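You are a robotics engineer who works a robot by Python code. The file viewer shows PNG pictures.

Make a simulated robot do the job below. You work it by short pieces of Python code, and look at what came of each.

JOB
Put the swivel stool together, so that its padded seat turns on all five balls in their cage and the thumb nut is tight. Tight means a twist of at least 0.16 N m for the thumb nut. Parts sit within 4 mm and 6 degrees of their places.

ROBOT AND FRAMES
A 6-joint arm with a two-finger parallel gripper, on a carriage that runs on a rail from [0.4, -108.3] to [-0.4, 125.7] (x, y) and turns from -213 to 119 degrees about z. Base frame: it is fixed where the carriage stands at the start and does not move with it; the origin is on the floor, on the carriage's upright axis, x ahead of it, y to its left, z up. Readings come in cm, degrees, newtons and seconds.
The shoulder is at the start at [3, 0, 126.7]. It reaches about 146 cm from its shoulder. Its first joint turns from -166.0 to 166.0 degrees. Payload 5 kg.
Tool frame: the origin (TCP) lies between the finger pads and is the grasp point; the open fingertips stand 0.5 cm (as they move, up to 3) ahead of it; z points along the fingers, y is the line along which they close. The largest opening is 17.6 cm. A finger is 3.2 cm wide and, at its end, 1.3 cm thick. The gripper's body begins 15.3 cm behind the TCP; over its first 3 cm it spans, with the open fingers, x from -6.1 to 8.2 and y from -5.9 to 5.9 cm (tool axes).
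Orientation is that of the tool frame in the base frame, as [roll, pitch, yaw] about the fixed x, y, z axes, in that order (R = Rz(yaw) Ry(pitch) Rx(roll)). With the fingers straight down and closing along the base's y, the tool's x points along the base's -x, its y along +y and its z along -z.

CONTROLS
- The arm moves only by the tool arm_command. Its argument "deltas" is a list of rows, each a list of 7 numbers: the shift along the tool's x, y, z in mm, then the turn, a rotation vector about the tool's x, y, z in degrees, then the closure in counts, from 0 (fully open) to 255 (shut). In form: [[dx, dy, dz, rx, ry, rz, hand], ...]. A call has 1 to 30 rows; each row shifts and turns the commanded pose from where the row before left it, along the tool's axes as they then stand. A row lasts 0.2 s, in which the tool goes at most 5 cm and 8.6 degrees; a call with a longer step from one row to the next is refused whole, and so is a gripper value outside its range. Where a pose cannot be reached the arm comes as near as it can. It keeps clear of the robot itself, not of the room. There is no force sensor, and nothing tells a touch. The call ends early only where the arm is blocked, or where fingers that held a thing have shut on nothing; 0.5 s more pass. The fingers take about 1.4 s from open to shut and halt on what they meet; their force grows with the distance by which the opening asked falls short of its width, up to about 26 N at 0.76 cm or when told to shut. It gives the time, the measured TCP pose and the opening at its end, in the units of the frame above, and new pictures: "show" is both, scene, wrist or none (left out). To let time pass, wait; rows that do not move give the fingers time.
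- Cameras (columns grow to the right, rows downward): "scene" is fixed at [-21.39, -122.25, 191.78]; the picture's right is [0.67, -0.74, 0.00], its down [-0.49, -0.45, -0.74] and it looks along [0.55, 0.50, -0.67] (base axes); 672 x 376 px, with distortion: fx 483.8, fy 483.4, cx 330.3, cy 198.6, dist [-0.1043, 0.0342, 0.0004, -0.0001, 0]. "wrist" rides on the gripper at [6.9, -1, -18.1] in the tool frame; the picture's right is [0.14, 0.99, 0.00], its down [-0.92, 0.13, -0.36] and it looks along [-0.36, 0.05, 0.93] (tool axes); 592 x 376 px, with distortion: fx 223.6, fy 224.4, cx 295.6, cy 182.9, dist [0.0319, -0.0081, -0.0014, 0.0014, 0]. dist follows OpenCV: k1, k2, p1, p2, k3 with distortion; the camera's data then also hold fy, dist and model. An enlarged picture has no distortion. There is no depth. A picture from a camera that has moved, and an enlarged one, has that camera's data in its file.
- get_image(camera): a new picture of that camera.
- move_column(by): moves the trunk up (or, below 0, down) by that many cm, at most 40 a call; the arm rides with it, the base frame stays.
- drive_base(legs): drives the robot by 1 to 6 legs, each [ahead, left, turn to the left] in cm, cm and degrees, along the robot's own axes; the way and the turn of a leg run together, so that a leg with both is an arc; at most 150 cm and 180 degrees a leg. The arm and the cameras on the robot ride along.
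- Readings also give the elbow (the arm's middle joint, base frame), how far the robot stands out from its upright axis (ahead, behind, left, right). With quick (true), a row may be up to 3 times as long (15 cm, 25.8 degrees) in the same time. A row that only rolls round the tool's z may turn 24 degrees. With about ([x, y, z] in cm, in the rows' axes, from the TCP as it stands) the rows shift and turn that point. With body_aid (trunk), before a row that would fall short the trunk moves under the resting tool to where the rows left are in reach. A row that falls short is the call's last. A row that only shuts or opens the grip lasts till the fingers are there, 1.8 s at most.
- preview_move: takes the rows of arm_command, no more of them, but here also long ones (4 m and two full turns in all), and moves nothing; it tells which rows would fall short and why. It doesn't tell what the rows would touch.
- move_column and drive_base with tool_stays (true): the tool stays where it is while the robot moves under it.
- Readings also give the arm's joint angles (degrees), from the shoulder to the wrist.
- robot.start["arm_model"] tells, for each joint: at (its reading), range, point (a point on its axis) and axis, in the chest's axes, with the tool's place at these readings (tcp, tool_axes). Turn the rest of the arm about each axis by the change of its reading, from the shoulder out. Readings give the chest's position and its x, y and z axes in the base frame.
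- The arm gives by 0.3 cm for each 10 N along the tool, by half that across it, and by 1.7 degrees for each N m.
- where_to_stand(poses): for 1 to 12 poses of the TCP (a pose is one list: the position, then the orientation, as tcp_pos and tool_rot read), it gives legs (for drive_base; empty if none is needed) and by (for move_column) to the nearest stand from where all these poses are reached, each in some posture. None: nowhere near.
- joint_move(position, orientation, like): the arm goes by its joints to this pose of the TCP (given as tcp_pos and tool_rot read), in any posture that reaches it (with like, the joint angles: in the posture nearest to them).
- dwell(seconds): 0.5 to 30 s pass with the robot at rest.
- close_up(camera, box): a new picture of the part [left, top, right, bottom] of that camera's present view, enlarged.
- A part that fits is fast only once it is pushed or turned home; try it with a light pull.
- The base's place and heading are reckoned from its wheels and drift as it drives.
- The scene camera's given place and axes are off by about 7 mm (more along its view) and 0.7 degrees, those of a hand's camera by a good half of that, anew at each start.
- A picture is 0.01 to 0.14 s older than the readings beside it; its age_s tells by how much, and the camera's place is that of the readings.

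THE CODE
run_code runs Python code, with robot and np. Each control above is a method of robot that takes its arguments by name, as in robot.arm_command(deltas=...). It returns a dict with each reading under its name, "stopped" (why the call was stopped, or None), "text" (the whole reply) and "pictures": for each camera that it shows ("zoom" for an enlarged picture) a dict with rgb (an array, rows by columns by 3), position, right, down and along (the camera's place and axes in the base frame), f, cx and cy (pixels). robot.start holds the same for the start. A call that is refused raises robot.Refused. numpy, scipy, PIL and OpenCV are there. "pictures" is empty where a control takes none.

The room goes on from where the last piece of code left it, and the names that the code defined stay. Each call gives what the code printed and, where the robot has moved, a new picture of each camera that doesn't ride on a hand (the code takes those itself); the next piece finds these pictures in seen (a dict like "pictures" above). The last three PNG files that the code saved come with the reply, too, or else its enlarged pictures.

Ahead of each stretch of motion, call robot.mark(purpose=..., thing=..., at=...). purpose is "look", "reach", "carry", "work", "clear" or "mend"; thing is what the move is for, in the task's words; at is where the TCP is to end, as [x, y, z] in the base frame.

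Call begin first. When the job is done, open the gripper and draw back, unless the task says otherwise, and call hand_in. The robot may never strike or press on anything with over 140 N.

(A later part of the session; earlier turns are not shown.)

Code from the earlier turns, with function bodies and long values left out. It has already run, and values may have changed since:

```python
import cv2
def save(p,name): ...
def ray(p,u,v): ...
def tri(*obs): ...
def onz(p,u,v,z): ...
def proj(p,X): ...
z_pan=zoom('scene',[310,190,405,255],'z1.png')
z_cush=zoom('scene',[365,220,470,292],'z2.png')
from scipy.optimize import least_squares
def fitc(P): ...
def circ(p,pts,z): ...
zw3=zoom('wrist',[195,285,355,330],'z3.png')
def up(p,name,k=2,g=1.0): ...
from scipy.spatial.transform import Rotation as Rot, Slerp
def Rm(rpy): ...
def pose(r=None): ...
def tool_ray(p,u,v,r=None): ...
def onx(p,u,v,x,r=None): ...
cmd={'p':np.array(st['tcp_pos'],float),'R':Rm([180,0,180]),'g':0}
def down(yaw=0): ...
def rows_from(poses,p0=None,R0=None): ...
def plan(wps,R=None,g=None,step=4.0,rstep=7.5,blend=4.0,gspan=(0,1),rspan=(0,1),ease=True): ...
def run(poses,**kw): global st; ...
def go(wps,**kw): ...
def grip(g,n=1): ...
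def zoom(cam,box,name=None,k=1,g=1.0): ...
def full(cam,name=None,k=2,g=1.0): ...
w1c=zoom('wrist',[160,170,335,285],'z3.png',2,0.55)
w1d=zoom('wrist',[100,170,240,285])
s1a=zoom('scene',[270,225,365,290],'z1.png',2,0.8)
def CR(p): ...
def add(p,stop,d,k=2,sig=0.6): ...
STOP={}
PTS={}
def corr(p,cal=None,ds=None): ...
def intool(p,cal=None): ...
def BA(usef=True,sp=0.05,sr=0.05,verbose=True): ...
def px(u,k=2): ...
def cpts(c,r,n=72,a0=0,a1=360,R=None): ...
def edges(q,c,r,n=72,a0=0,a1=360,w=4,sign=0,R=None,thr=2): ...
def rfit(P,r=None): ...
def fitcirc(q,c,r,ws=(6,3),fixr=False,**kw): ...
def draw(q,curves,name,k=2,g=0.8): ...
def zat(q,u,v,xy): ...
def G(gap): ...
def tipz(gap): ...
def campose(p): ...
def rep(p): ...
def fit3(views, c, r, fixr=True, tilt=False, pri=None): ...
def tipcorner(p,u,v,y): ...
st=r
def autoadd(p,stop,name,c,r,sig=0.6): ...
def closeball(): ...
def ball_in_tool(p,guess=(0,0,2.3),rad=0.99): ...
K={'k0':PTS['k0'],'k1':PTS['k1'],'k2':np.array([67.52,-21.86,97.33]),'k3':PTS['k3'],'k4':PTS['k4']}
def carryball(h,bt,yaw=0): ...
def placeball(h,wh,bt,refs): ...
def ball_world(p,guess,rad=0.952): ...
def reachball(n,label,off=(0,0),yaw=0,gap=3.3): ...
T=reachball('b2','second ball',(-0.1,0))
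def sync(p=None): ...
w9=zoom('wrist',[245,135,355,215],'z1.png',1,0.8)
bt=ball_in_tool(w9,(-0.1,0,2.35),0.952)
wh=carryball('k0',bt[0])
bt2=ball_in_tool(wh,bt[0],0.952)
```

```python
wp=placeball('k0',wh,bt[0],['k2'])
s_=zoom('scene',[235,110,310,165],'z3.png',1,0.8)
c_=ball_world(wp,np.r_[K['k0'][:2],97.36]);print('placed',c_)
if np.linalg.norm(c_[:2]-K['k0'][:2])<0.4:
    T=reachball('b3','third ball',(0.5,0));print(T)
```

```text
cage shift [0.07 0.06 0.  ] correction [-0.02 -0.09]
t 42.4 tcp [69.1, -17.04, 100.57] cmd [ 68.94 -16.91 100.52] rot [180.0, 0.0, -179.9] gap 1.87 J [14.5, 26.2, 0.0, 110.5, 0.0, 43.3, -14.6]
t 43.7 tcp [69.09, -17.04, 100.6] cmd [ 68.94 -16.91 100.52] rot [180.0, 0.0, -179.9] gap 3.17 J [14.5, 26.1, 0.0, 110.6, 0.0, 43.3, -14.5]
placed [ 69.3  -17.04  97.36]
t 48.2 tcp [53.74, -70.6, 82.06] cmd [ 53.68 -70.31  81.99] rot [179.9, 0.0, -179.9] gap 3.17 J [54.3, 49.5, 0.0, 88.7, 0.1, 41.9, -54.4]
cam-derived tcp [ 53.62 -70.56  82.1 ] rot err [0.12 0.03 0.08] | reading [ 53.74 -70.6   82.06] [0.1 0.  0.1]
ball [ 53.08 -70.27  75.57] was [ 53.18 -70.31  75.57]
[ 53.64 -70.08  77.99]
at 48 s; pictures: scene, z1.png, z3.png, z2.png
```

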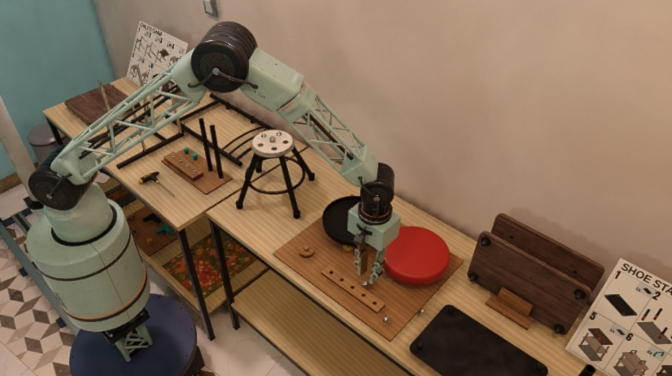

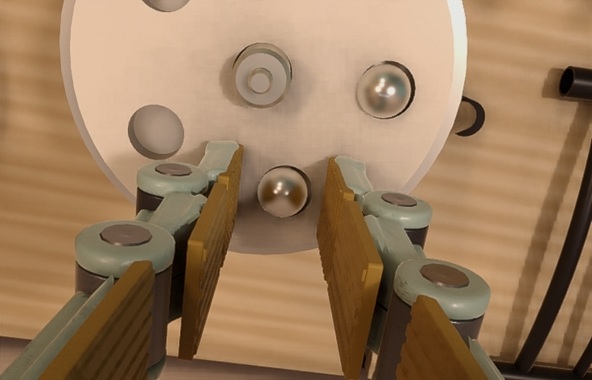

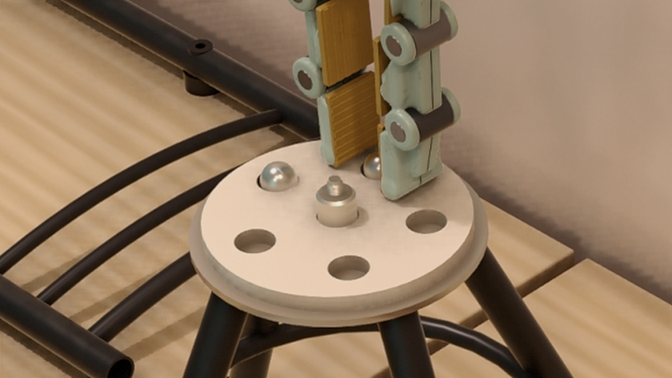

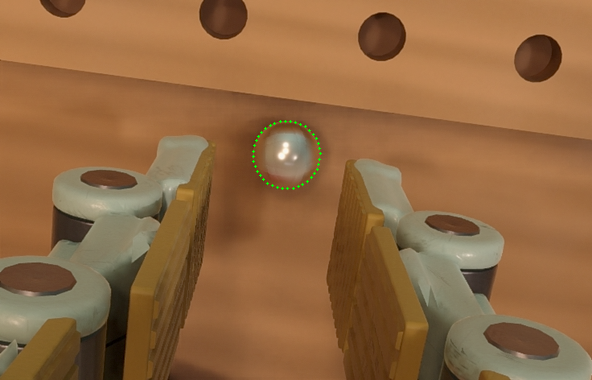

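```python
wc1=zoom('wrist',[130,190,370,330])
go([[T[0],T[1]-0.05,77.9]],step=1.8)
r=closeball()
w9=zoom('wrist',[245,135,355,215],'z1.png',1,0.8);rep(w9);bt=ball_in_tool(w9,(0.5,0,2.35),0.952);print(bt)
wc2=zoom('wrist',[100,190,380,340],'z2.png',2,0.6)
```

```text
t 49.6 tcp [53.72, -70.4, 77.99] cmd [ 53.64 -70.13  77.9 ] rot [179.9, 0.0, -179.9] gap 3.17 J [54.2, 51.9, 0.0, 89.6, 0.1, 38.5, -54.3]
t 50.6 tcp [53.72, -70.4, 77.98] cmd [ 53.64 -70.13  77.9 ] rot [179.9, 0.0, -179.9] gap 1.9 J [54.2, 51.9, 0.0, 89.6, 0.1, 38.5, -54.3]
cam-derived tcp [ 53.61 -70.22  77.9 ] rot err [ 0.06 -0.01 -0.02] | reading [ 53.72 -70.4   77.98] [0.1 0.  0.1]
(array([ 0.55, -0.  ,  2.29]), 0.002)
at 51 s; pictures: scene, z1.png, z2.png
```

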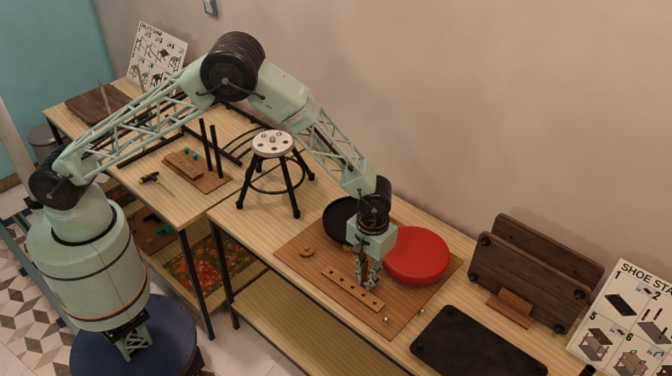

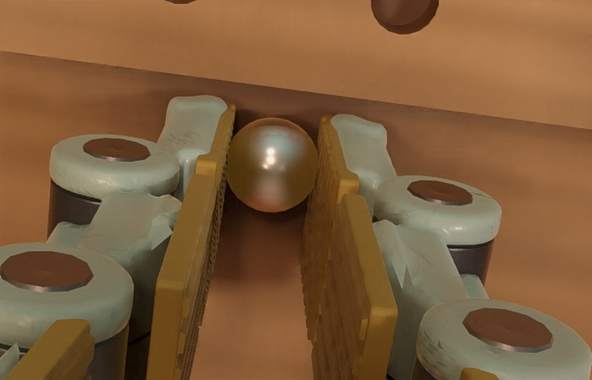

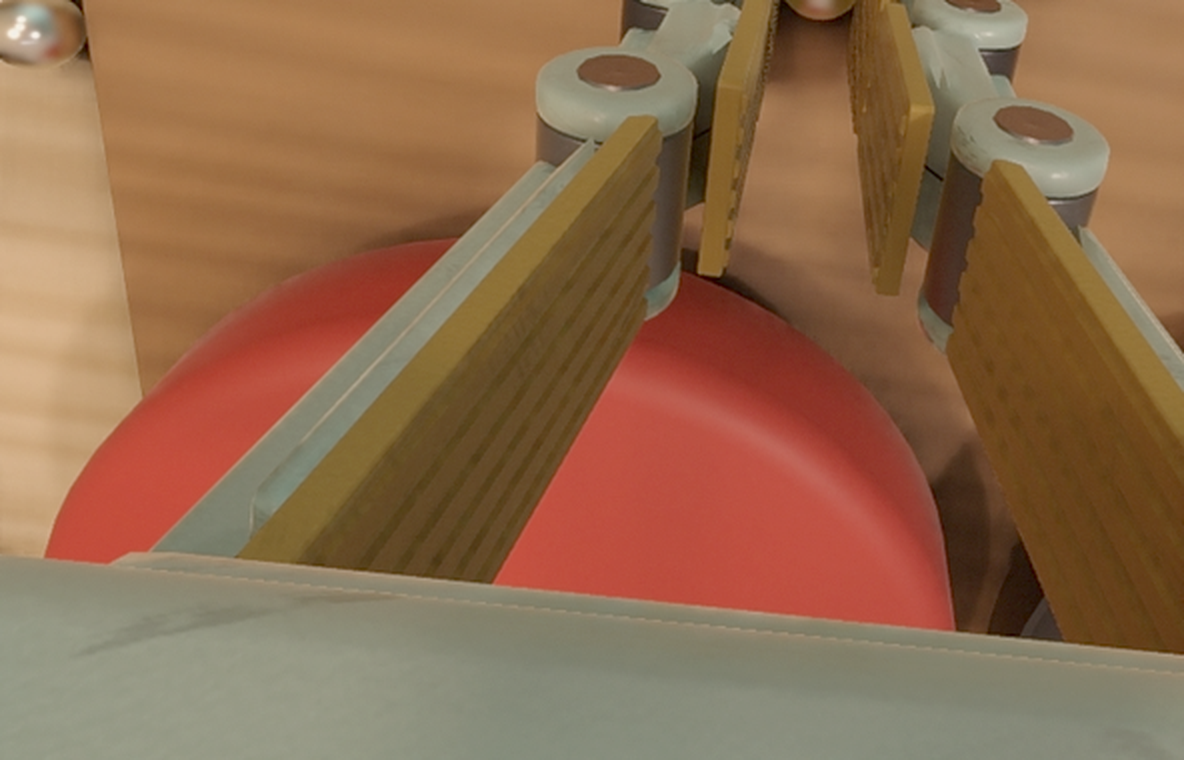

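```python
cmd['p']=cmd['p']+[0.02,-0.12,0.03]
wh=carryball('k3',bt[0])
assert st['finger_gap']>1.7
wp=placeball('k3',wh,bt[0],['k4'])
s_=zoom('scene',[235,110,310,165],'z3.png',1,0.8)
c_=ball_world(wp,np.r_[K['k3'][:2],97.36]);print('placed',c_)
if np.linalg.norm(c_[:2]-K['k3'][:2])<0.4:
    T=reachball('b4','fourth ball',(-0.3,0),gap=3.15);print(T)
```

```text
t 55.0 tcp [60.98, -16.87, 103.5] cmd [ 61.13 -16.86 103.6 ] rot [179.9, 0.0, -179.9] gap 1.9 J [16.4, 19.0, 0.0, 118.8, 0.2, 42.3, -16.5]
cam-derived tcp [ 61.01 -16.92 103.56] rot err [ 0.21 -0.05  0.01] | reading [ 60.98 -16.87 103.5 ] [0.1 0.  0.1]
cage shift [ 0.11 -0.07  0.  ] correction [ 0.24 -0.02]
t 56.2 tcp [61.37, -16.9, 100.37] cmd [ 61.37 -16.89 100.52] rot [180.0, -0.1, -179.9] gap 1.9 J [16.2, 21.4, 0.0, 119.8, 0.1, 38.9, -16.3]
t 57.7 tcp [61.35, -16.9, 100.42] cmd [ 61.37 -16.89 100.52] rot [180.0, 0.0, -180.0] gap 3.12 J [16.2, 21.3, 0.0, 119.9, 0.1, 38.8, -16.3]
placed [ 60.58 -16.92  97.36]
t 62.8 tcp [46.99, -82.68, 81.96] cmd [ 47.02 -82.7   81.99] rot [179.9, 0.0, -179.9] gap 3.12 J [62.0, 54.3, 0.0, 77.0, 0.0, 48.8, -62.1]
cam-derived tcp [ 46.86 -82.72  82.05] rot err [0.14 0.01 0.12] | reading [ 46.99 -82.68  81.96] [0.1 0.  0.1]
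ball [ 47.22 -82.82  75.57] was [ 47.32 -82.7   75.57]
[ 47.07 -82.78  77.99]
at 63 s; pictures: scene, z1.png, z3.png, z2.png
```

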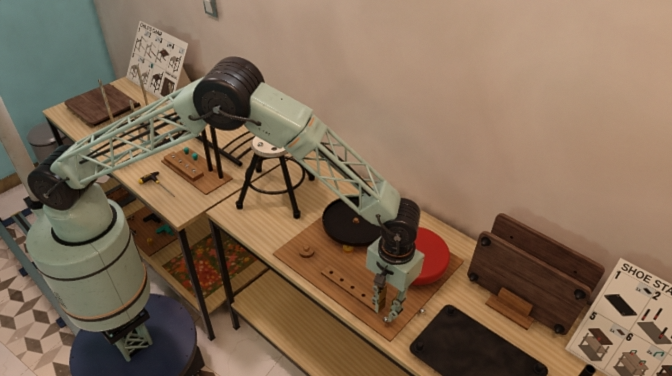

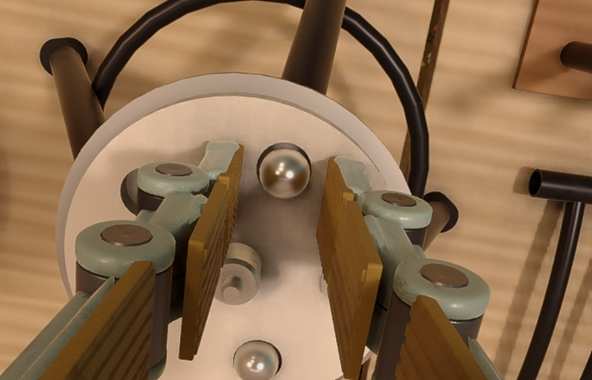

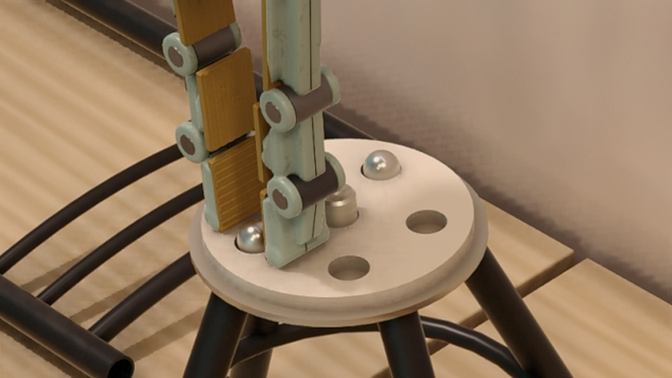

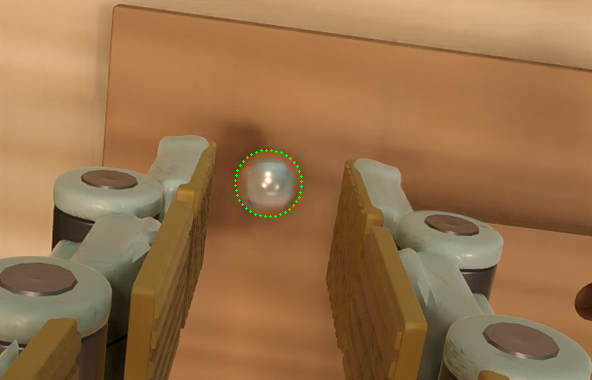

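```python
go([[T[0],T[1],77.95]],step=1.8)
r=closeball()
w9=zoom('wrist',[245,135,355,215],'z1.png',1,0.8);rep(w9);bt=ball_in_tool(w9,(-0.3,0,2.35),0.952);print(bt)
wc3=zoom('wrist',[190,230,430,340],'z2.png',2,0.6)
```

```text
t 64.3 tcp [47.08, -82.89, 77.78] cmd [ 47.07 -82.78  77.95] rot [180.0, 0.0, -180.0] gap 3.12 J [61.9, 56.7, 0.0, 77.1, 0.0, 46.2, -62.0]
t 65.3 tcp [47.09, -82.9, 77.78] cmd [ 47.07 -82.78  77.95] rot [180.0, 0.0, -180.0] gap 1.87 J [61.9, 56.7, 0.0, 77.1, 0.0, 46.2, -62.0]
cam-derived tcp [ 47.09 -82.76  77.93] rot err [ 0.15 -0.01  0.03] | reading [ 47.09 -82.9   77.78] [0. 0. 0.]
(array([-0.18, -0.01,  2.42]), 0.006)
at 65 s; pictures: scene, z1.png, z2.png
```

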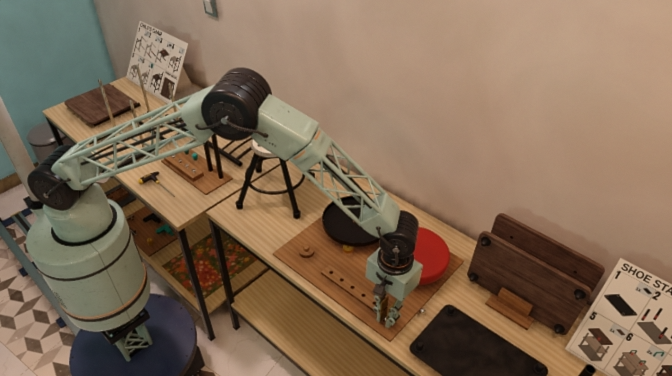

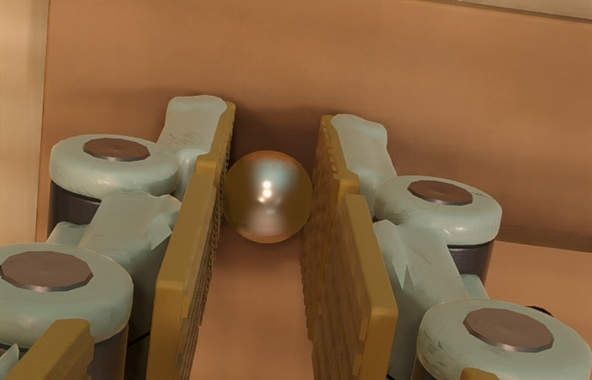

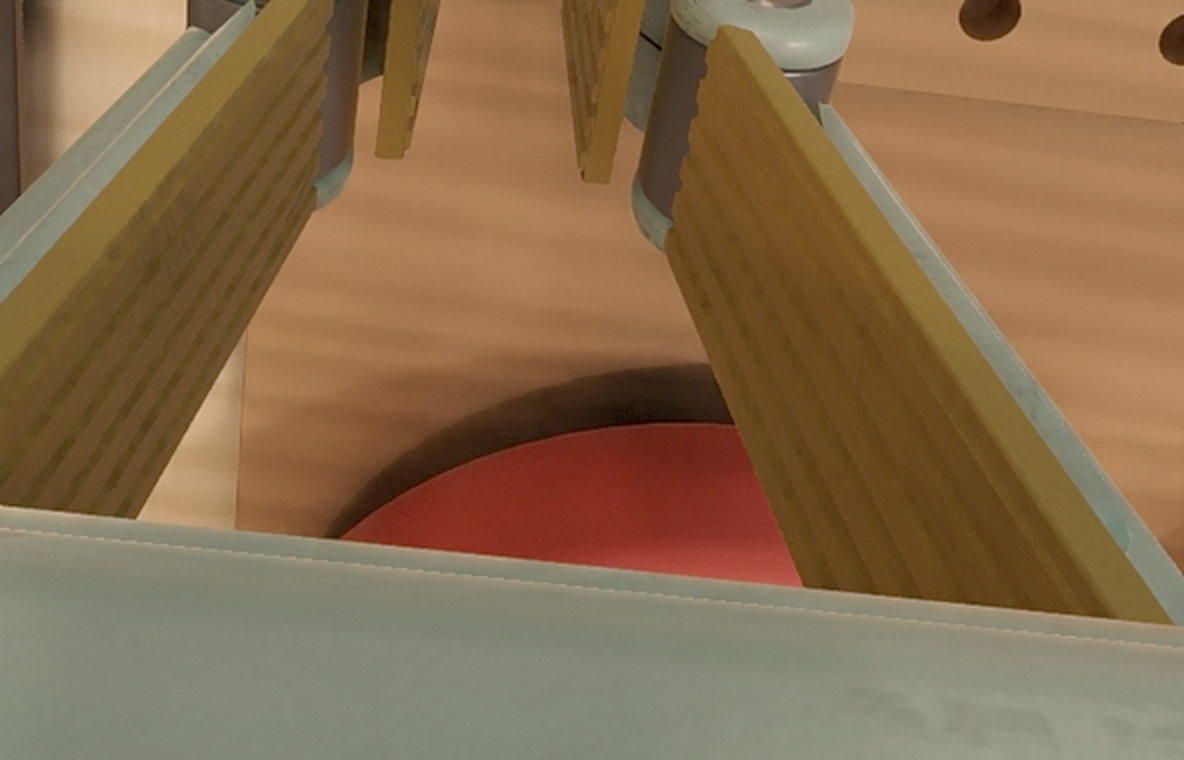

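```python
wh=carryball('k4',bt[0],yaw=20)
assert st['finger_gap']>1.7
def placeball2(h,wh,bt,yaw):
    q=corr(wh);f=fitcirc(q,K[h],1.04,ws=(7,3,2),n=30,a0=180+yaw-55,a1=180+yaw+55,fixr=True);d=f[0]-K[h]
    t,R=campose(wh);ball=t+R@bt;e=(K[h]+d-ball)[:2];print('cage shift',d,f[2],'correction',e)
    draw(q,[cpts(f[0],1.04,60),f[3]],'z2.png');return e
e=placeball2('k4',wh,bt[0],20)
```

```text
t 70.2 tcp [62.07, -21.84, 103.61] cmd [ 62.07 -21.94 103.6 ] rot [-179.8, 0.0, -160.0] gap 1.87 J [20.3, 20.7, 0.0, 115.7, -0.1, 43.5, -40.3]
cam-derived tcp [ 61.99 -21.75 103.73] rot err [-0.08 -0.03  0.07] | reading [ 62.07 -21.84 103.61] [-0.19 -0.07  0.  ]
cage shift [0.04 0.01 0.  ] 0.001 correction [ 0.11 -0.18]
at 70 s; pictures: scene, z2.png
```

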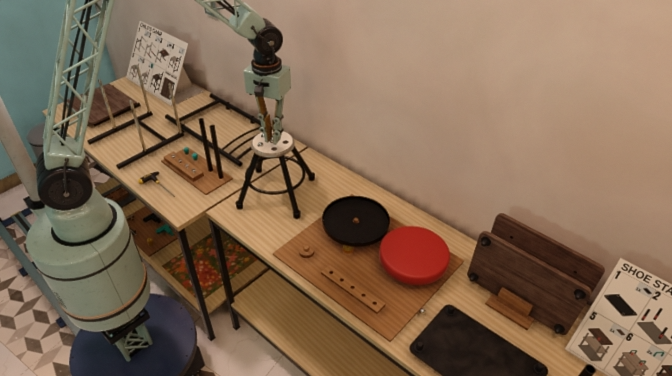

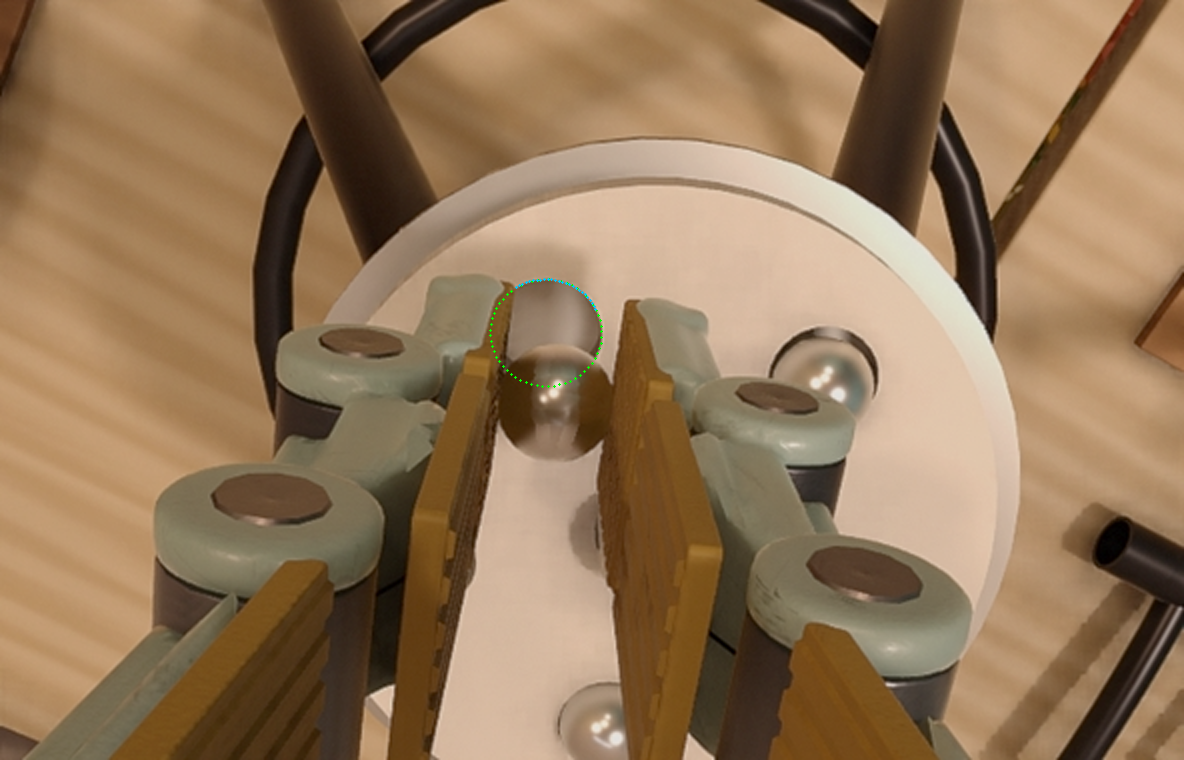

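```python
def dropball(h,e):
    assert np.linalg.norm(e)<0.8
    T=np.r_[cmd['p'][:2]+0.85*e,100.52]
    go([[T[0],T[1],102],T],step=1.6)
    robot.mark(purpose='clear',thing='ball',at=[float(x) for x in T])
    run([(cmd['p'],cmd['R'],G(x)) for x in (2.3,3.2)])
    wp=zoom('wrist',[200,100,400,245],'z1.png',1,0.9);zoom('scene',[235,110,310,165],'z3.png',1,0.8)
    c_=ball_world(wp,np.r_[K[h][:2],97.36]);print('placed',c_);return np.linalg.norm(c_[:2]-K[h][:2])<0.4
if dropball('k4',e):
    T=reachball('b5','fifth ball',(0,-0.75),yaw=-90,gap=3.2);print(T)
    wc4=full('wrist');wc5=zoom('wrist',[290,0,560,190])
```

```text
t 71.3 tcp [62.15, -21.98, 100.54] cmd [ 62.16 -22.1  100.52] rot [-179.8, -0.1, -160.0] gap 1.87 J [20.3, 22.8, 0.0, 117.0, -0.2, 40.2, -40.2]
t 72.7 tcp [62.15, -21.98, 100.56] cmd [ 62.16 -22.1  100.52] rot [-179.7, -0.1, -160.0] gap 3.15 J [20.3, 22.8, 0.0, 117.0, -0.2, 40.1, -40.2]
placed [ 62.29 -21.99  97.36]
t 77.8 tcp [57.47, -89.4, 81.07] cmd [ 57.35 -89.36  81.17] rot [-179.8, -0.1, 89.9] gap 3.15 J [58.6, 65.0, 0.0, 52.3, -0.1, 62.8, 31.5]
cam-derived tcp [ 57.49 -89.48  81.11] rot err [ 0.04 -0.01 -0.08] | reading [ 57.47 -89.4   81.07] [ 0.1  0.2 -0.1]
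ball [ 57.4  -88.77  74.75] was [ 57.35 -88.61  74.75]
[ 57.27 -89.39  77.17]
at 78 s; pictures: scene, z1.png, z3.png, z2.png
```

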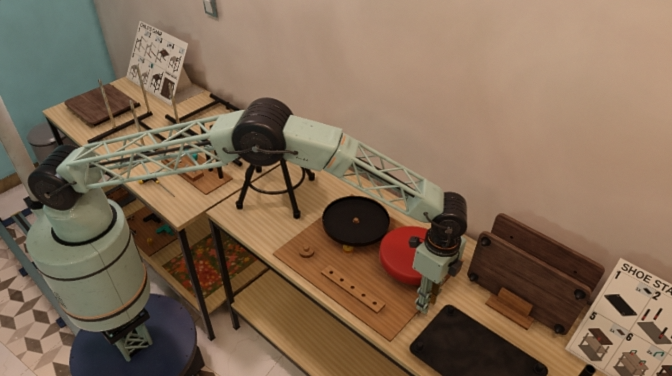

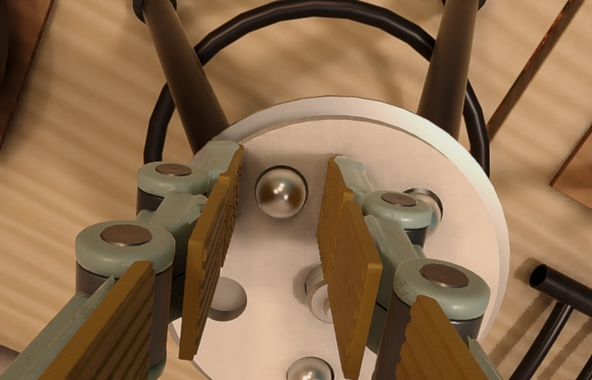

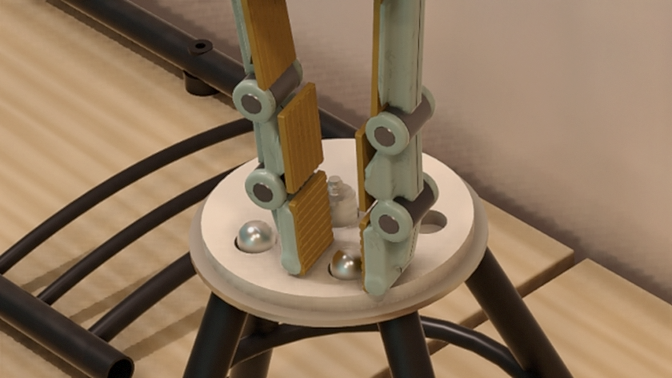

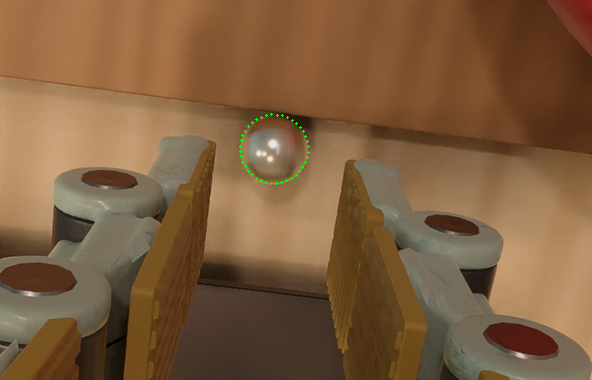

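```python
w=zoom('wrist',[235,120,365,215]);q=corr(w);eb=onz(q,230,106,74.57);t,_=campose(w)
clear=eb[1]-(t[1]+(T[1]-cmd['p'][1])+1.6);print(eb,onz(q,260,290,75),clear)
dy=min(0,clear-0.28)
go([[T[0],T[1]+dy,77.15]],step=1.8)
r=closeball()
w9=zoom('wrist',[245,125,355,205],'z1.png',1,0.8);rep(w9);bt=ball_in_tool(w9,(0.8,0,2.35),0.952);print(bt)
wc6=zoom('wrist',[300,0,592,190],'z2.png',2,0.6)
```

```text
[ 56.04 -87.77  74.57] [ 57.57 -92.99  75.  ] 0.13595462157427107
t 79.0 tcp [57.29, -89.42, 77.22] cmd [ 57.27 -89.53  77.15] rot [-179.8, -0.1, 89.9] gap 3.11 J [58.7, 67.2, 0.0, 52.4, -0.1, 60.6, 31.5]
t 80.5 tcp [57.3, -89.42, 77.22] cmd [ 57.27 -89.53  77.15] rot [-179.8, -0.1, 89.9] gap 1.91 J [58.7, 67.2, 0.0, 52.4, -0.1, 60.5, 31.5]
cam-derived tcp [ 57.36 -89.34  77.14] rot err [ 0.09  0.1  -0.16] | reading [ 57.3  -89.42  77.22] [ 0.1  0.2 -0.1]
(array([ 0.8 , -0.02,  2.31]), 0.005)
at 81 s; pictures: scene, z1.png, z2.png
```

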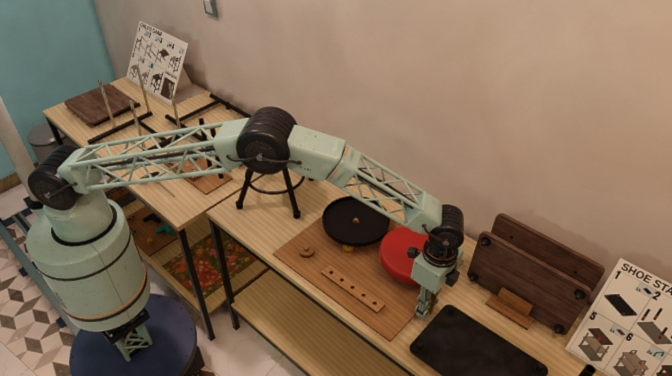

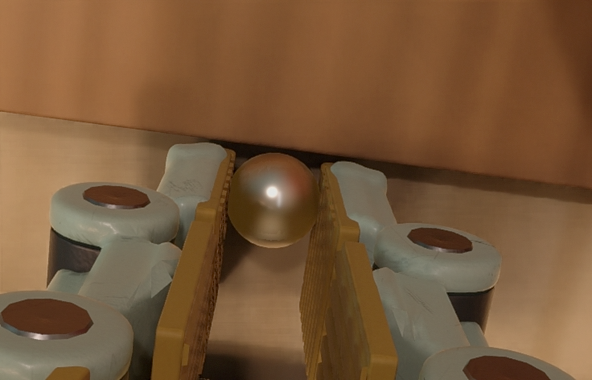

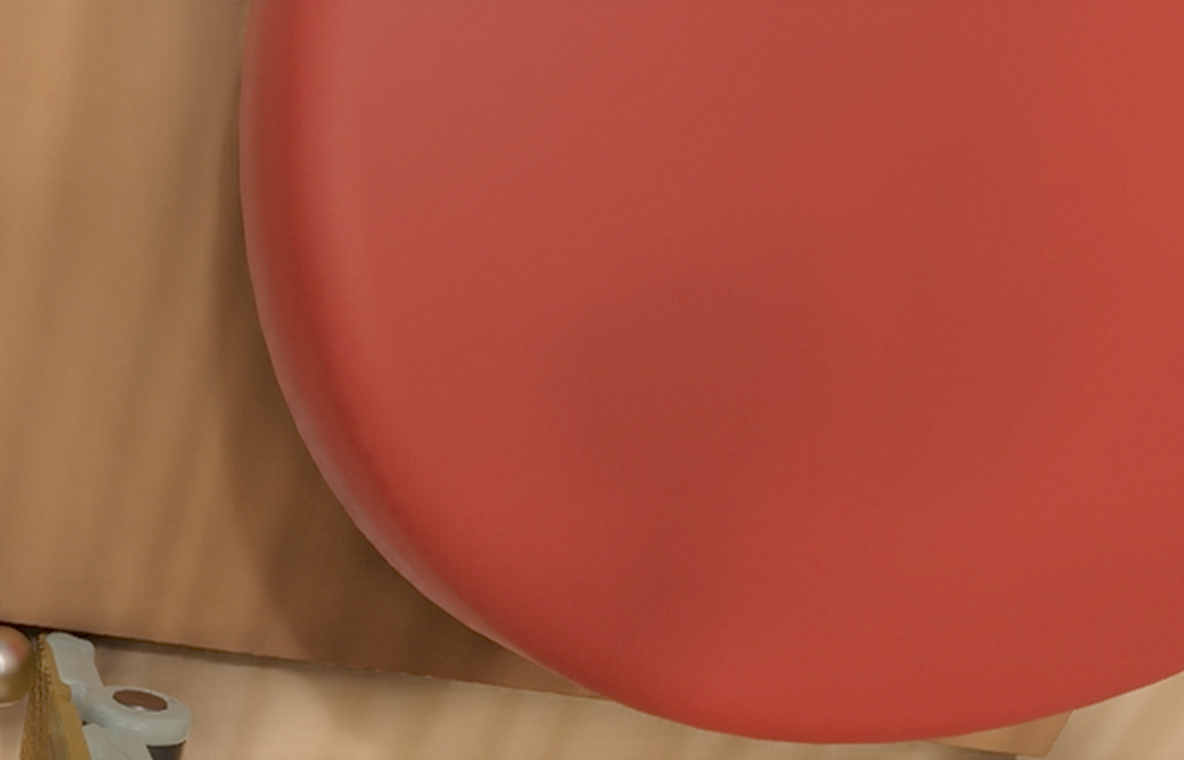

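```python
wh=carryball('k2',bt[0],yaw=-70)
assert st['finger_gap']>1.7
e=placeball2('k2',wh,bt[0],-70)
if np.linalg.norm(e)<0.45: print(dropball('k2',e))
```

```text
t 85.6 tcp [67.76, -22.41, 103.43] cmd [ 67.81 -22.61 103.6 ] rot [-180.0, 0.0, 110.0] gap 1.91 J [19.0, 24.9, 0.0, 108.5, -0.2, 46.7, 51.1]
cam-derived tcp [ 67.84 -22.4  103.45] rot err [-0.13  0.11 -0.13] | reading [ 67.76 -22.41 103.43] [-0.  0. -0.]
cage shift [-0.05 -0.1   0.  ] 0.001 correction [-0.08 -0.3 ]
t 86.7 tcp [67.68, -22.74, 100.39] cmd [ 67.74 -22.87 100.52] rot [-180.0, 0.0, 110.0] gap 1.91 J [19.3, 26.5, 0.0, 110.2, -0.2, 43.3, 50.9]
t 88.1 tcp [67.67, -22.74, 100.44] cmd [ 67.74 -22.87 100.52] rot [-180.0, 0.0, 110.0] gap 3.14 J [19.3, 26.5, 0.0, 110.2, -0.2, 43.3, 50.9]
placed [ 67.74 -21.89  97.36]
True
at 88 s; pictures: scene, z1.png, z3.png, z2.png
```

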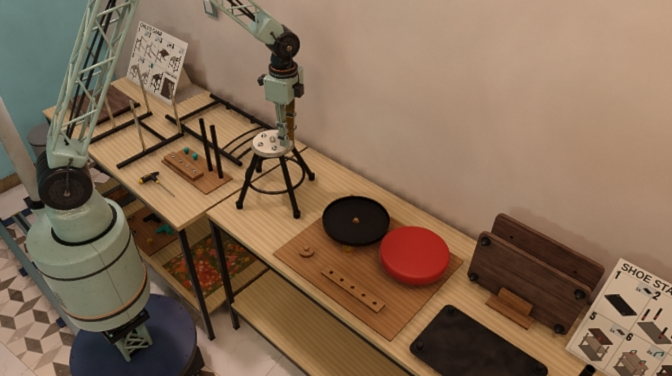

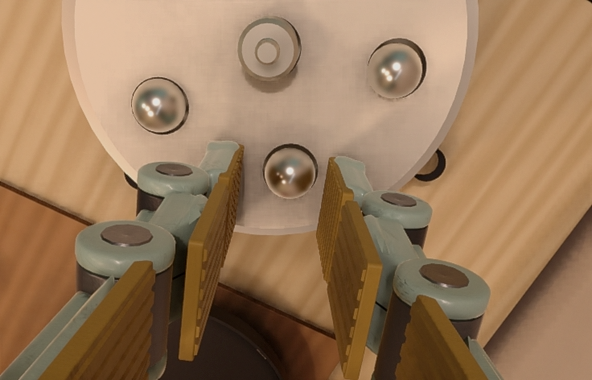

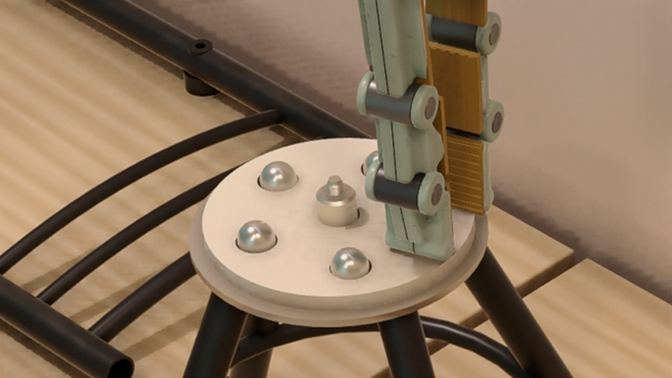

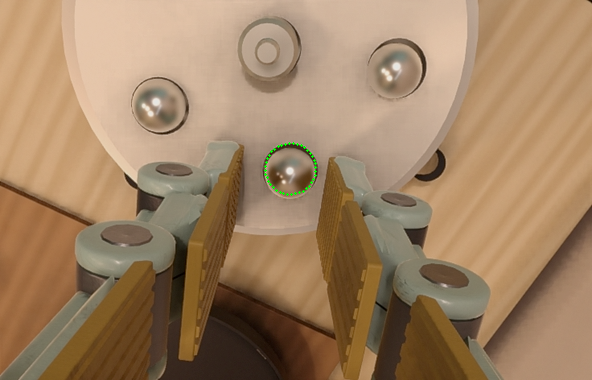

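```python
wsp=zoom('wrist',[240,75,340,165]);q=corr(wsp);rep(wsp)
print('stud',fitcirc(q,[64.83,-18.28,99.48],0.29,ws=(4,2),n=24)[:3],'shoulder',fitcirc(q,[64.83,-18.28,98.7],0.85,ws=(3,2),n=24)[:3])
qs=corr(z_pan);qw=corr(w1c,ds=STOP[1]);PC=np.array([70.85,-51.53,78.6])
E1=edges(qs,PC,11.46,60,-40,115,w=4);E2=edges(qw,PC,11.46,60,-85,85,w=4)
x,e=fit3([(qs,E1),(qw,E2)],PC,11.46,fixr=False,tilt=True);print('pan rim',x,e);PC=x[:3];PR=x[3]
def oncyl(q,u,v,c,r,far=False):
    o,d=ray(q,u,v);a_=d[:2]@d[:2];b_=2*d[:2]@(o[:2]-c[:2]);c_=((o[:2]-c[:2])**2).sum()-r*r
    return o+d*(-b_+(1 if far else -1)*np.sqrt(b_*b_-4*a_*c_))/(2*a_)
print('near bottom',oncyl(corr(s1a),*px((1130,252)),PC,PR),'near top outer',oncyl(corr(s1a),*px((1130,209)),PC,PR))
print('far floor',oncyl(qs,*px((655,110)),PC,PR-.3,True),oncyl(qw,*px((745,673)),PC,PR-.3,True))
print('inner r',np.linalg.norm(onz(qw,*px((720,136)),PC[2])[:2]-PC[:2]),np.linalg.norm(onz(qw,*px((720,126)),PC[2])[:2]-PC[:2]))
print('hole',[onz(qs,*px(p),76.6) for p in ((615,362),(687,363))],[onz(qw,*px(p),76.6) for p in ((700,418),(762,420))])
# cushion silhouettes
def redsil(p):
    im=p['rgb'].astype(float);m=((im[...,0]>2.6*im[...,1])&(im[...,0]>50)).astype('uint8')
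    m=cv2.morphologyEx(m,cv2.MORPH_OPEN,np.ones((3,3)));cs=cv2.findContours(m,cv2.RETR_EXTERNAL,cv2.CHAIN_APPROX_NONE)[0]
    C=np.vstack([c[:,0] for c in cs if len(c)>80]).astype(float);H,W=m.shape
    return C[(C[:,0]>2)&(C[:,0]<W-3)&(C[:,1]>2)&(C[:,1]<H-3)][::5]
V=[(corr(p),redsil(p)) for p in (z_cush,w1d,wc1,wc2,wc3,wc5,wc6,zw3)]
VD=[(np.array(q['position']),np.array([ray(q,u,v)[1] for u,v in E])) for q,E in V]
def sdist(x,o,D):
    cx,cy,r,z0,z1,f1,f0=x;t0=(np.array([cx,cy,(z0+z1)/2])-o)@D.T;t=t0[:,None]+np.linspace(-13,13,400)
    P=o+D[:,None]*t[...,None];rr=np.hypot(P[...,0]-cx,P[...,1]-cy);zz=P[...,2]-(z0+z1)/2;f=np.where(zz>0,f1,f0)
    a_=rr-r+f;b_=abs(zz)-(z1-z0)/2+f
    return (np.minimum(np.maximum(a_,b_),0)+np.hypot(np.maximum(a_,0),np.maximum(b_,0))-f).min(1)
x=[71,-75.5,11,75.5,79.5,1,1]
for fs in (0.5,0.15,0.06):
    S=least_squares(lambda x:np.concatenate([sdist(x,o,D) for o,D in VD]),x,loss='cauchy',f_scale=fs,diff_step=1e-4);x=S.x
print('cushion',x,[round(float(np.mean(abs(sdist(x,o,D))<.12)),2) for o,D in VD]);CU=x
```

```text
cam-derived tcp [ 67.82 -22.75 100.53] rot err [-0.18  0.01 -0.01] | reading [ 67.67 -22.74 100.44] [-0.  0. -0.]
stud (array([ 64.89, -18.28,  99.48]), 0.301, 0.005) shoulder (array([ 64.83, -18.28,  98.7 ]), 0.833, 0.01)
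pan rim [ 70.77 -51.56  78.72  11.46  -0.02   0.08] 0.005
near bottom [ 62.3  -59.28  76.9 ] near top outer [ 62.24 -59.21  78.67]
far floor [ 79.39 -44.48  77.09] [ 81.82 -50.    77.15]
inner r 11.147221866738251 11.481245120195265
hole [array([ 70.51, -50.43,  76.6 ]), array([ 71.94, -52.02,  76.6 ])] [array([ 71.36, -52.67,  76.6 ]), array([ 71.14, -50.51,  76.6 ])]
cushion [ 70.02 -75.16  13.79  79.63  79.66  -0.89  -2.87] [1.0, 1.0, 1.0, 1.0, 1.0, 1.0, 1.0, 1.0]
at 88 s; pictures: 142_zoom.png
```

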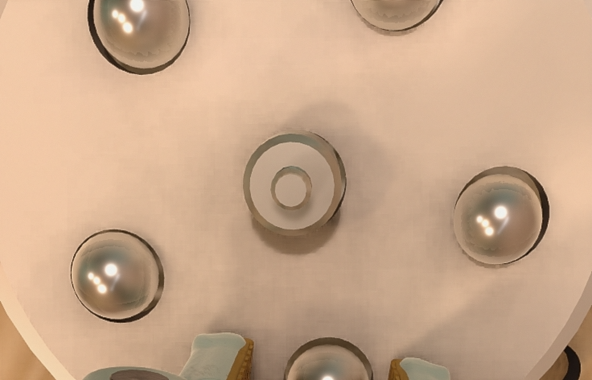

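```python
x=np.array([71,-75.5,11,76,80,1,1.])
for th,fs in ((1.2,0.3),(0.5,0.1),(0.25,0.05)):
    VV=[(o,D[abs(sdist(x,o,D))<th]) for o,D in VD]
    S=least_squares(lambda x:np.concatenate([sdist(x,o,D) for o,D in VV]),x,loss='cauchy',f_scale=fs,diff_step=1e-4,bounds=([68,-78,10,74,78.5,0.05,0.05],[74,-73,12,77.5,83,2.2,2.2]));x=S.x;print(x,[len(D) for o,D in VV],np.median(abs(S.fun)))
CU=x
cv_=[cpts([x[0],x[1],x[4]],x[2]-x[5],120),cpts([x[0],x[1],x[4]-x[5]],x[2],120),cpts([x[0],x[1],x[3]+x[6]],x[2],120),cpts([x[0],x[1],x[3]],x[2]-x[6],120),cpts([x[0],x[1],74.57],x[2],120)]
draw(corr(z_cush),cv_,'z1.png',g=0.6)
```

```text
[ 70.92 -75.53  10.94  76.96  80.2    0.05   0.05] [198, 109, 142, 115, 53, 131, 136, 51] 0.054948123031973495
[ 70.9  -75.52  10.94  76.95  80.21   0.05   0.05] [198, 105, 122, 103, 48, 131, 136, 48] 0.049190844941422895
[ 70.9  -75.51  10.93  76.95  80.2    0.05   0.05] [198, 103, 116, 98, 44, 131, 136, 45] 0.04284534979864214
at 88 s; pictures: z1.png
```

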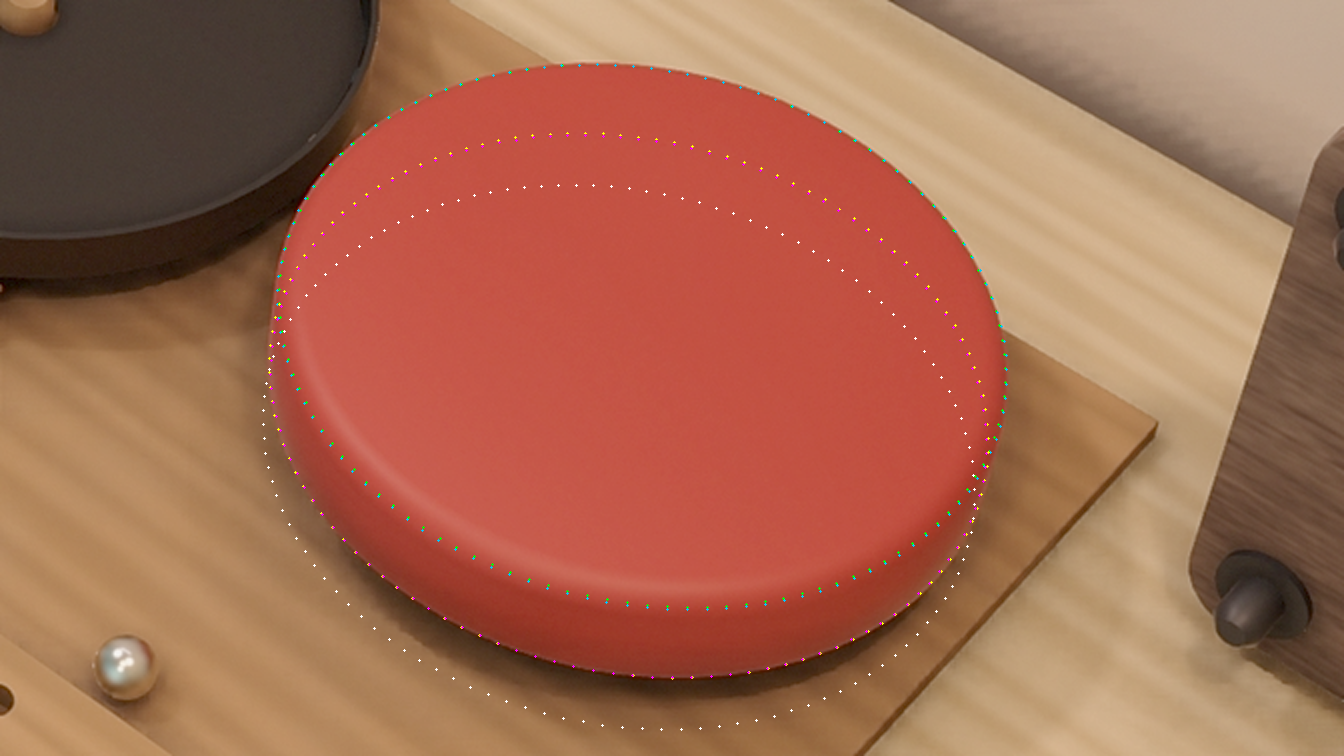

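```python
robot.mark(purpose='reach',thing='seat pan rim',at=[70.77,-40.25,80.0])
p=cmd['p']
go([[p[0],p[1],106],[70.77,-40.25,106],[70.77,-40.25,83.5]],R=down(0),g=G(2.0),gspan=(0.2,0.7),blend=7,rspan=(0.13,0.85))
wp1=zoom('wrist',[0,50,330,290],'z1.png',2,0.55);rep(wp1)
wp1b=zoom('wrist',[235,120,365,215],'z2.png',2,0.55)
sb=zoom('scene',[235,110,310,165],'z3.png',1,0.8)
```

```text
t 91.5 tcp [70.79, -40.13, 83.47] cmd [ 70.77 -40.25  83.5 ] rot [-180.0, -0.1, 179.8] gap 1.99 J [30.5, 43.6, 0.0, 101.3, -0.3, 35.1, -30.1]
cam-derived tcp [ 70.89 -40.06  83.54] rot err [-0.09  0.13 -0.27] | reading [ 70.79 -40.13  83.47] [ 0.   0.1 -0.2]
at 92 s; pictures: scene, z1.png, z2.png, z3.png
```

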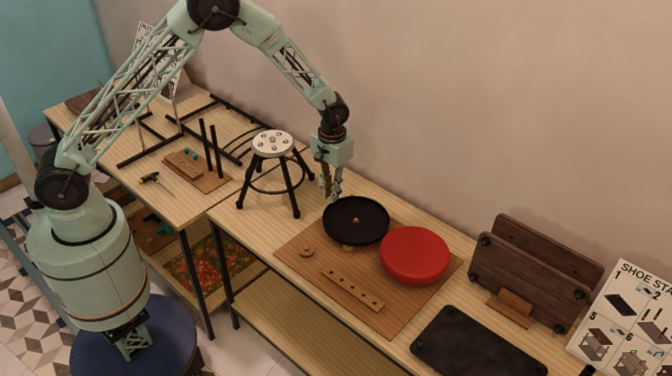

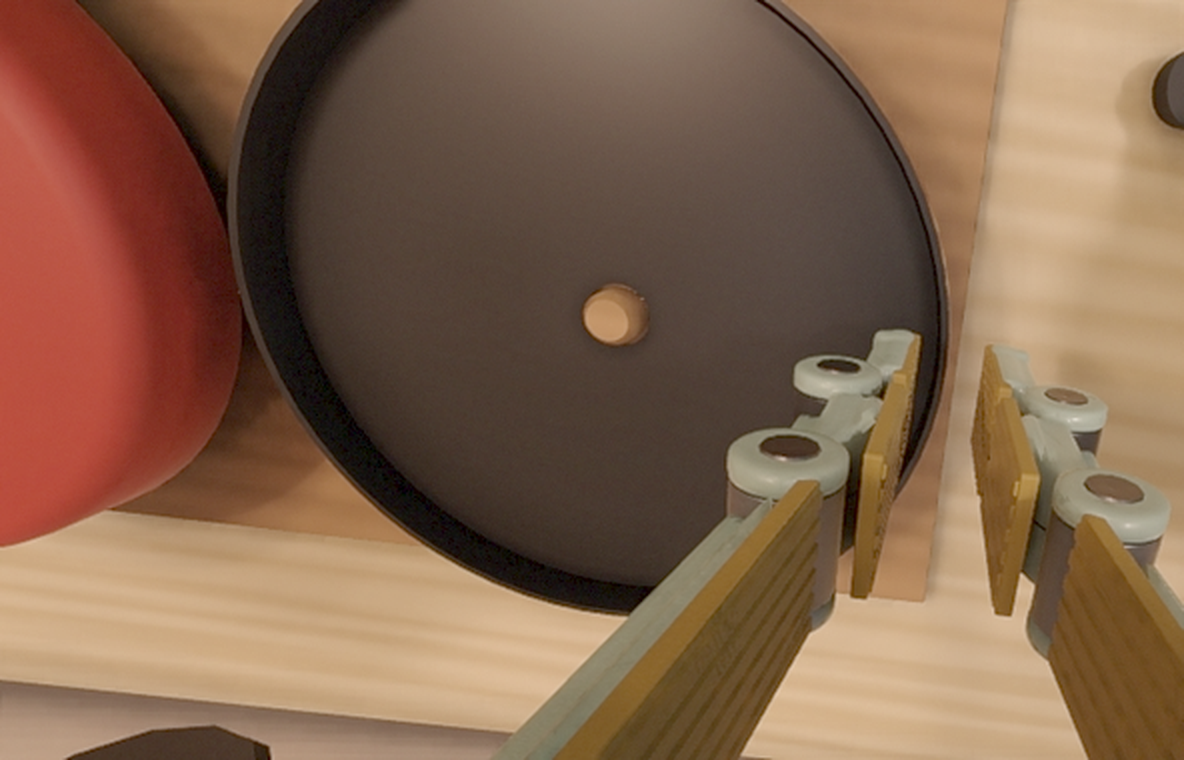

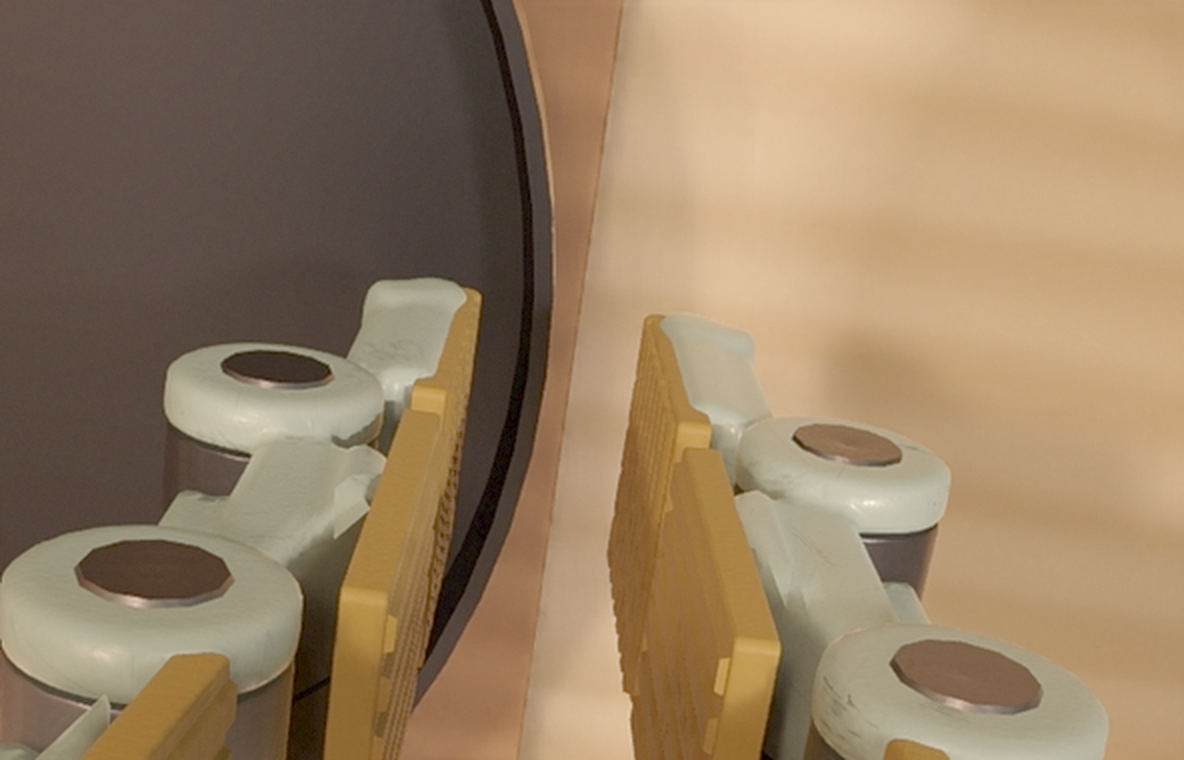

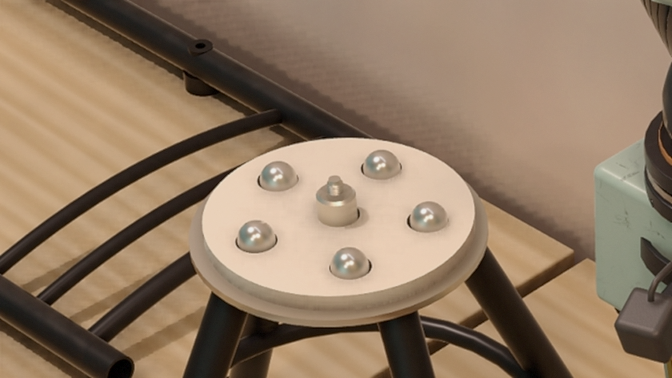

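```python
q=corr(wp1);E=np.vstack([edges(q,PC,11.46,50,-140,-5,w=3),edges(q,PC,11.46,20,80,115,w=3)])
x,e=fit3([(q,E)],PC,11.46);print('rim',x,e);t,R=campose(wp1);print('rel',x[:3]-t)
print('floor',[oncyl(q,*px(p),x[:3],11.16,True) for p in ((287,220),(600,584),(400,490))])
qb=corr(wp1b);print(onz(qb,*px((531,370)),x[2])-t,onz(qb,*px((547,372)),x[2])-t)
print('tip',tipcorner(wp1b,609,556,0.995),tipcorner(wp1b,645,317,0.995),[ (lambda o,d:o+d*(1.58-o[0])/d[0])(*ray(intool(wp1b),*px(P))) for P in ((645,317),(482,292))])
```

```text
rim [ 70.83 -51.58  78.77  11.46   0.     0.  ] 0.007
rel [ -0.06 -11.52  -4.77]
floor [array([ 69.16, -62.61,  77.03]), array([ 81.95, -52.58,  77.43]), array([ 78.53, -59.66,  77.78])]
[-0.12 -0.24 -4.77] [-0.12 -0.02 -4.77]
tip [-1.45  0.99  2.43] [1.55 0.99 2.79] [array([1.58, 0.99, 2.67]), array([ 1.58, -0.99,  2.81])]
at 92 s; pictures: none, as the robot has not moved
```

```python
go([[70.72,-40.44,82],[70.72,-40.44,80.13]],step=1.5,g=G(1.4))
run([(cmd['p']+[0,0,-0.05],cmd['R'],255),(cmd['p']+[0,0,-0.05],cmd['R'],255)])
wg0=zoom('wrist',[0,40,330,300],'z1.png',1,0.55);rep(wg0)
robot.mark(purpose='carry',thing='seat pan',at=[64.83,-7.0,101.5])
go([cmd['p']+[0,0,0.7]],step=0.5)
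wg1=zoom('wrist',[0,40,330,300],'z2.png',1,0.55);rep(wg1)
sg1=zoom('scene',[305,175,405,255],'z3.png',2,0.6)
```

```text
t 93.0 tcp [70.78, -40.39, 80.15] cmd [ 70.72 -40.44  80.13] rot [-179.9, -0.1, -179.9] gap 1.58 J [30.7, 45.9, 0.0, 101.5, -0.3, 32.6, -30.4]
t 93.9 tcp [70.66, -40.23, 80.07] cmd [ 70.72 -40.44  80.08] rot [-179.9, 0.0, -179.9] gap 0.51 J [30.7, 45.9, 0.0, 101.7, -0.2, 32.4, -30.4]
cam-derived tcp [ 70.79 -40.36  80.11] rot err [-0.11  0.07 -0.07] | reading [ 70.66 -40.23  80.07] [-0.1 -0.   0.1]
t 94.8 tcp [70.66, -40.36, 80.51] cmd [ 70.72 -40.44  80.78] rot [179.8, -0.1, 179.9] gap 0.51 J [30.8, 45.6, 0.0, 101.4, 0.2, 33.1, -31.1]
cam-derived tcp [ 70.61 -40.35  80.62] rot err [ 0.21  0.08 -0.05] | reading [ 70.66 -40.36  80.51] [ 0.2  0.1 -0.1]
at 95 s; pictures: scene, z1.png, z2.png, z3.png
```

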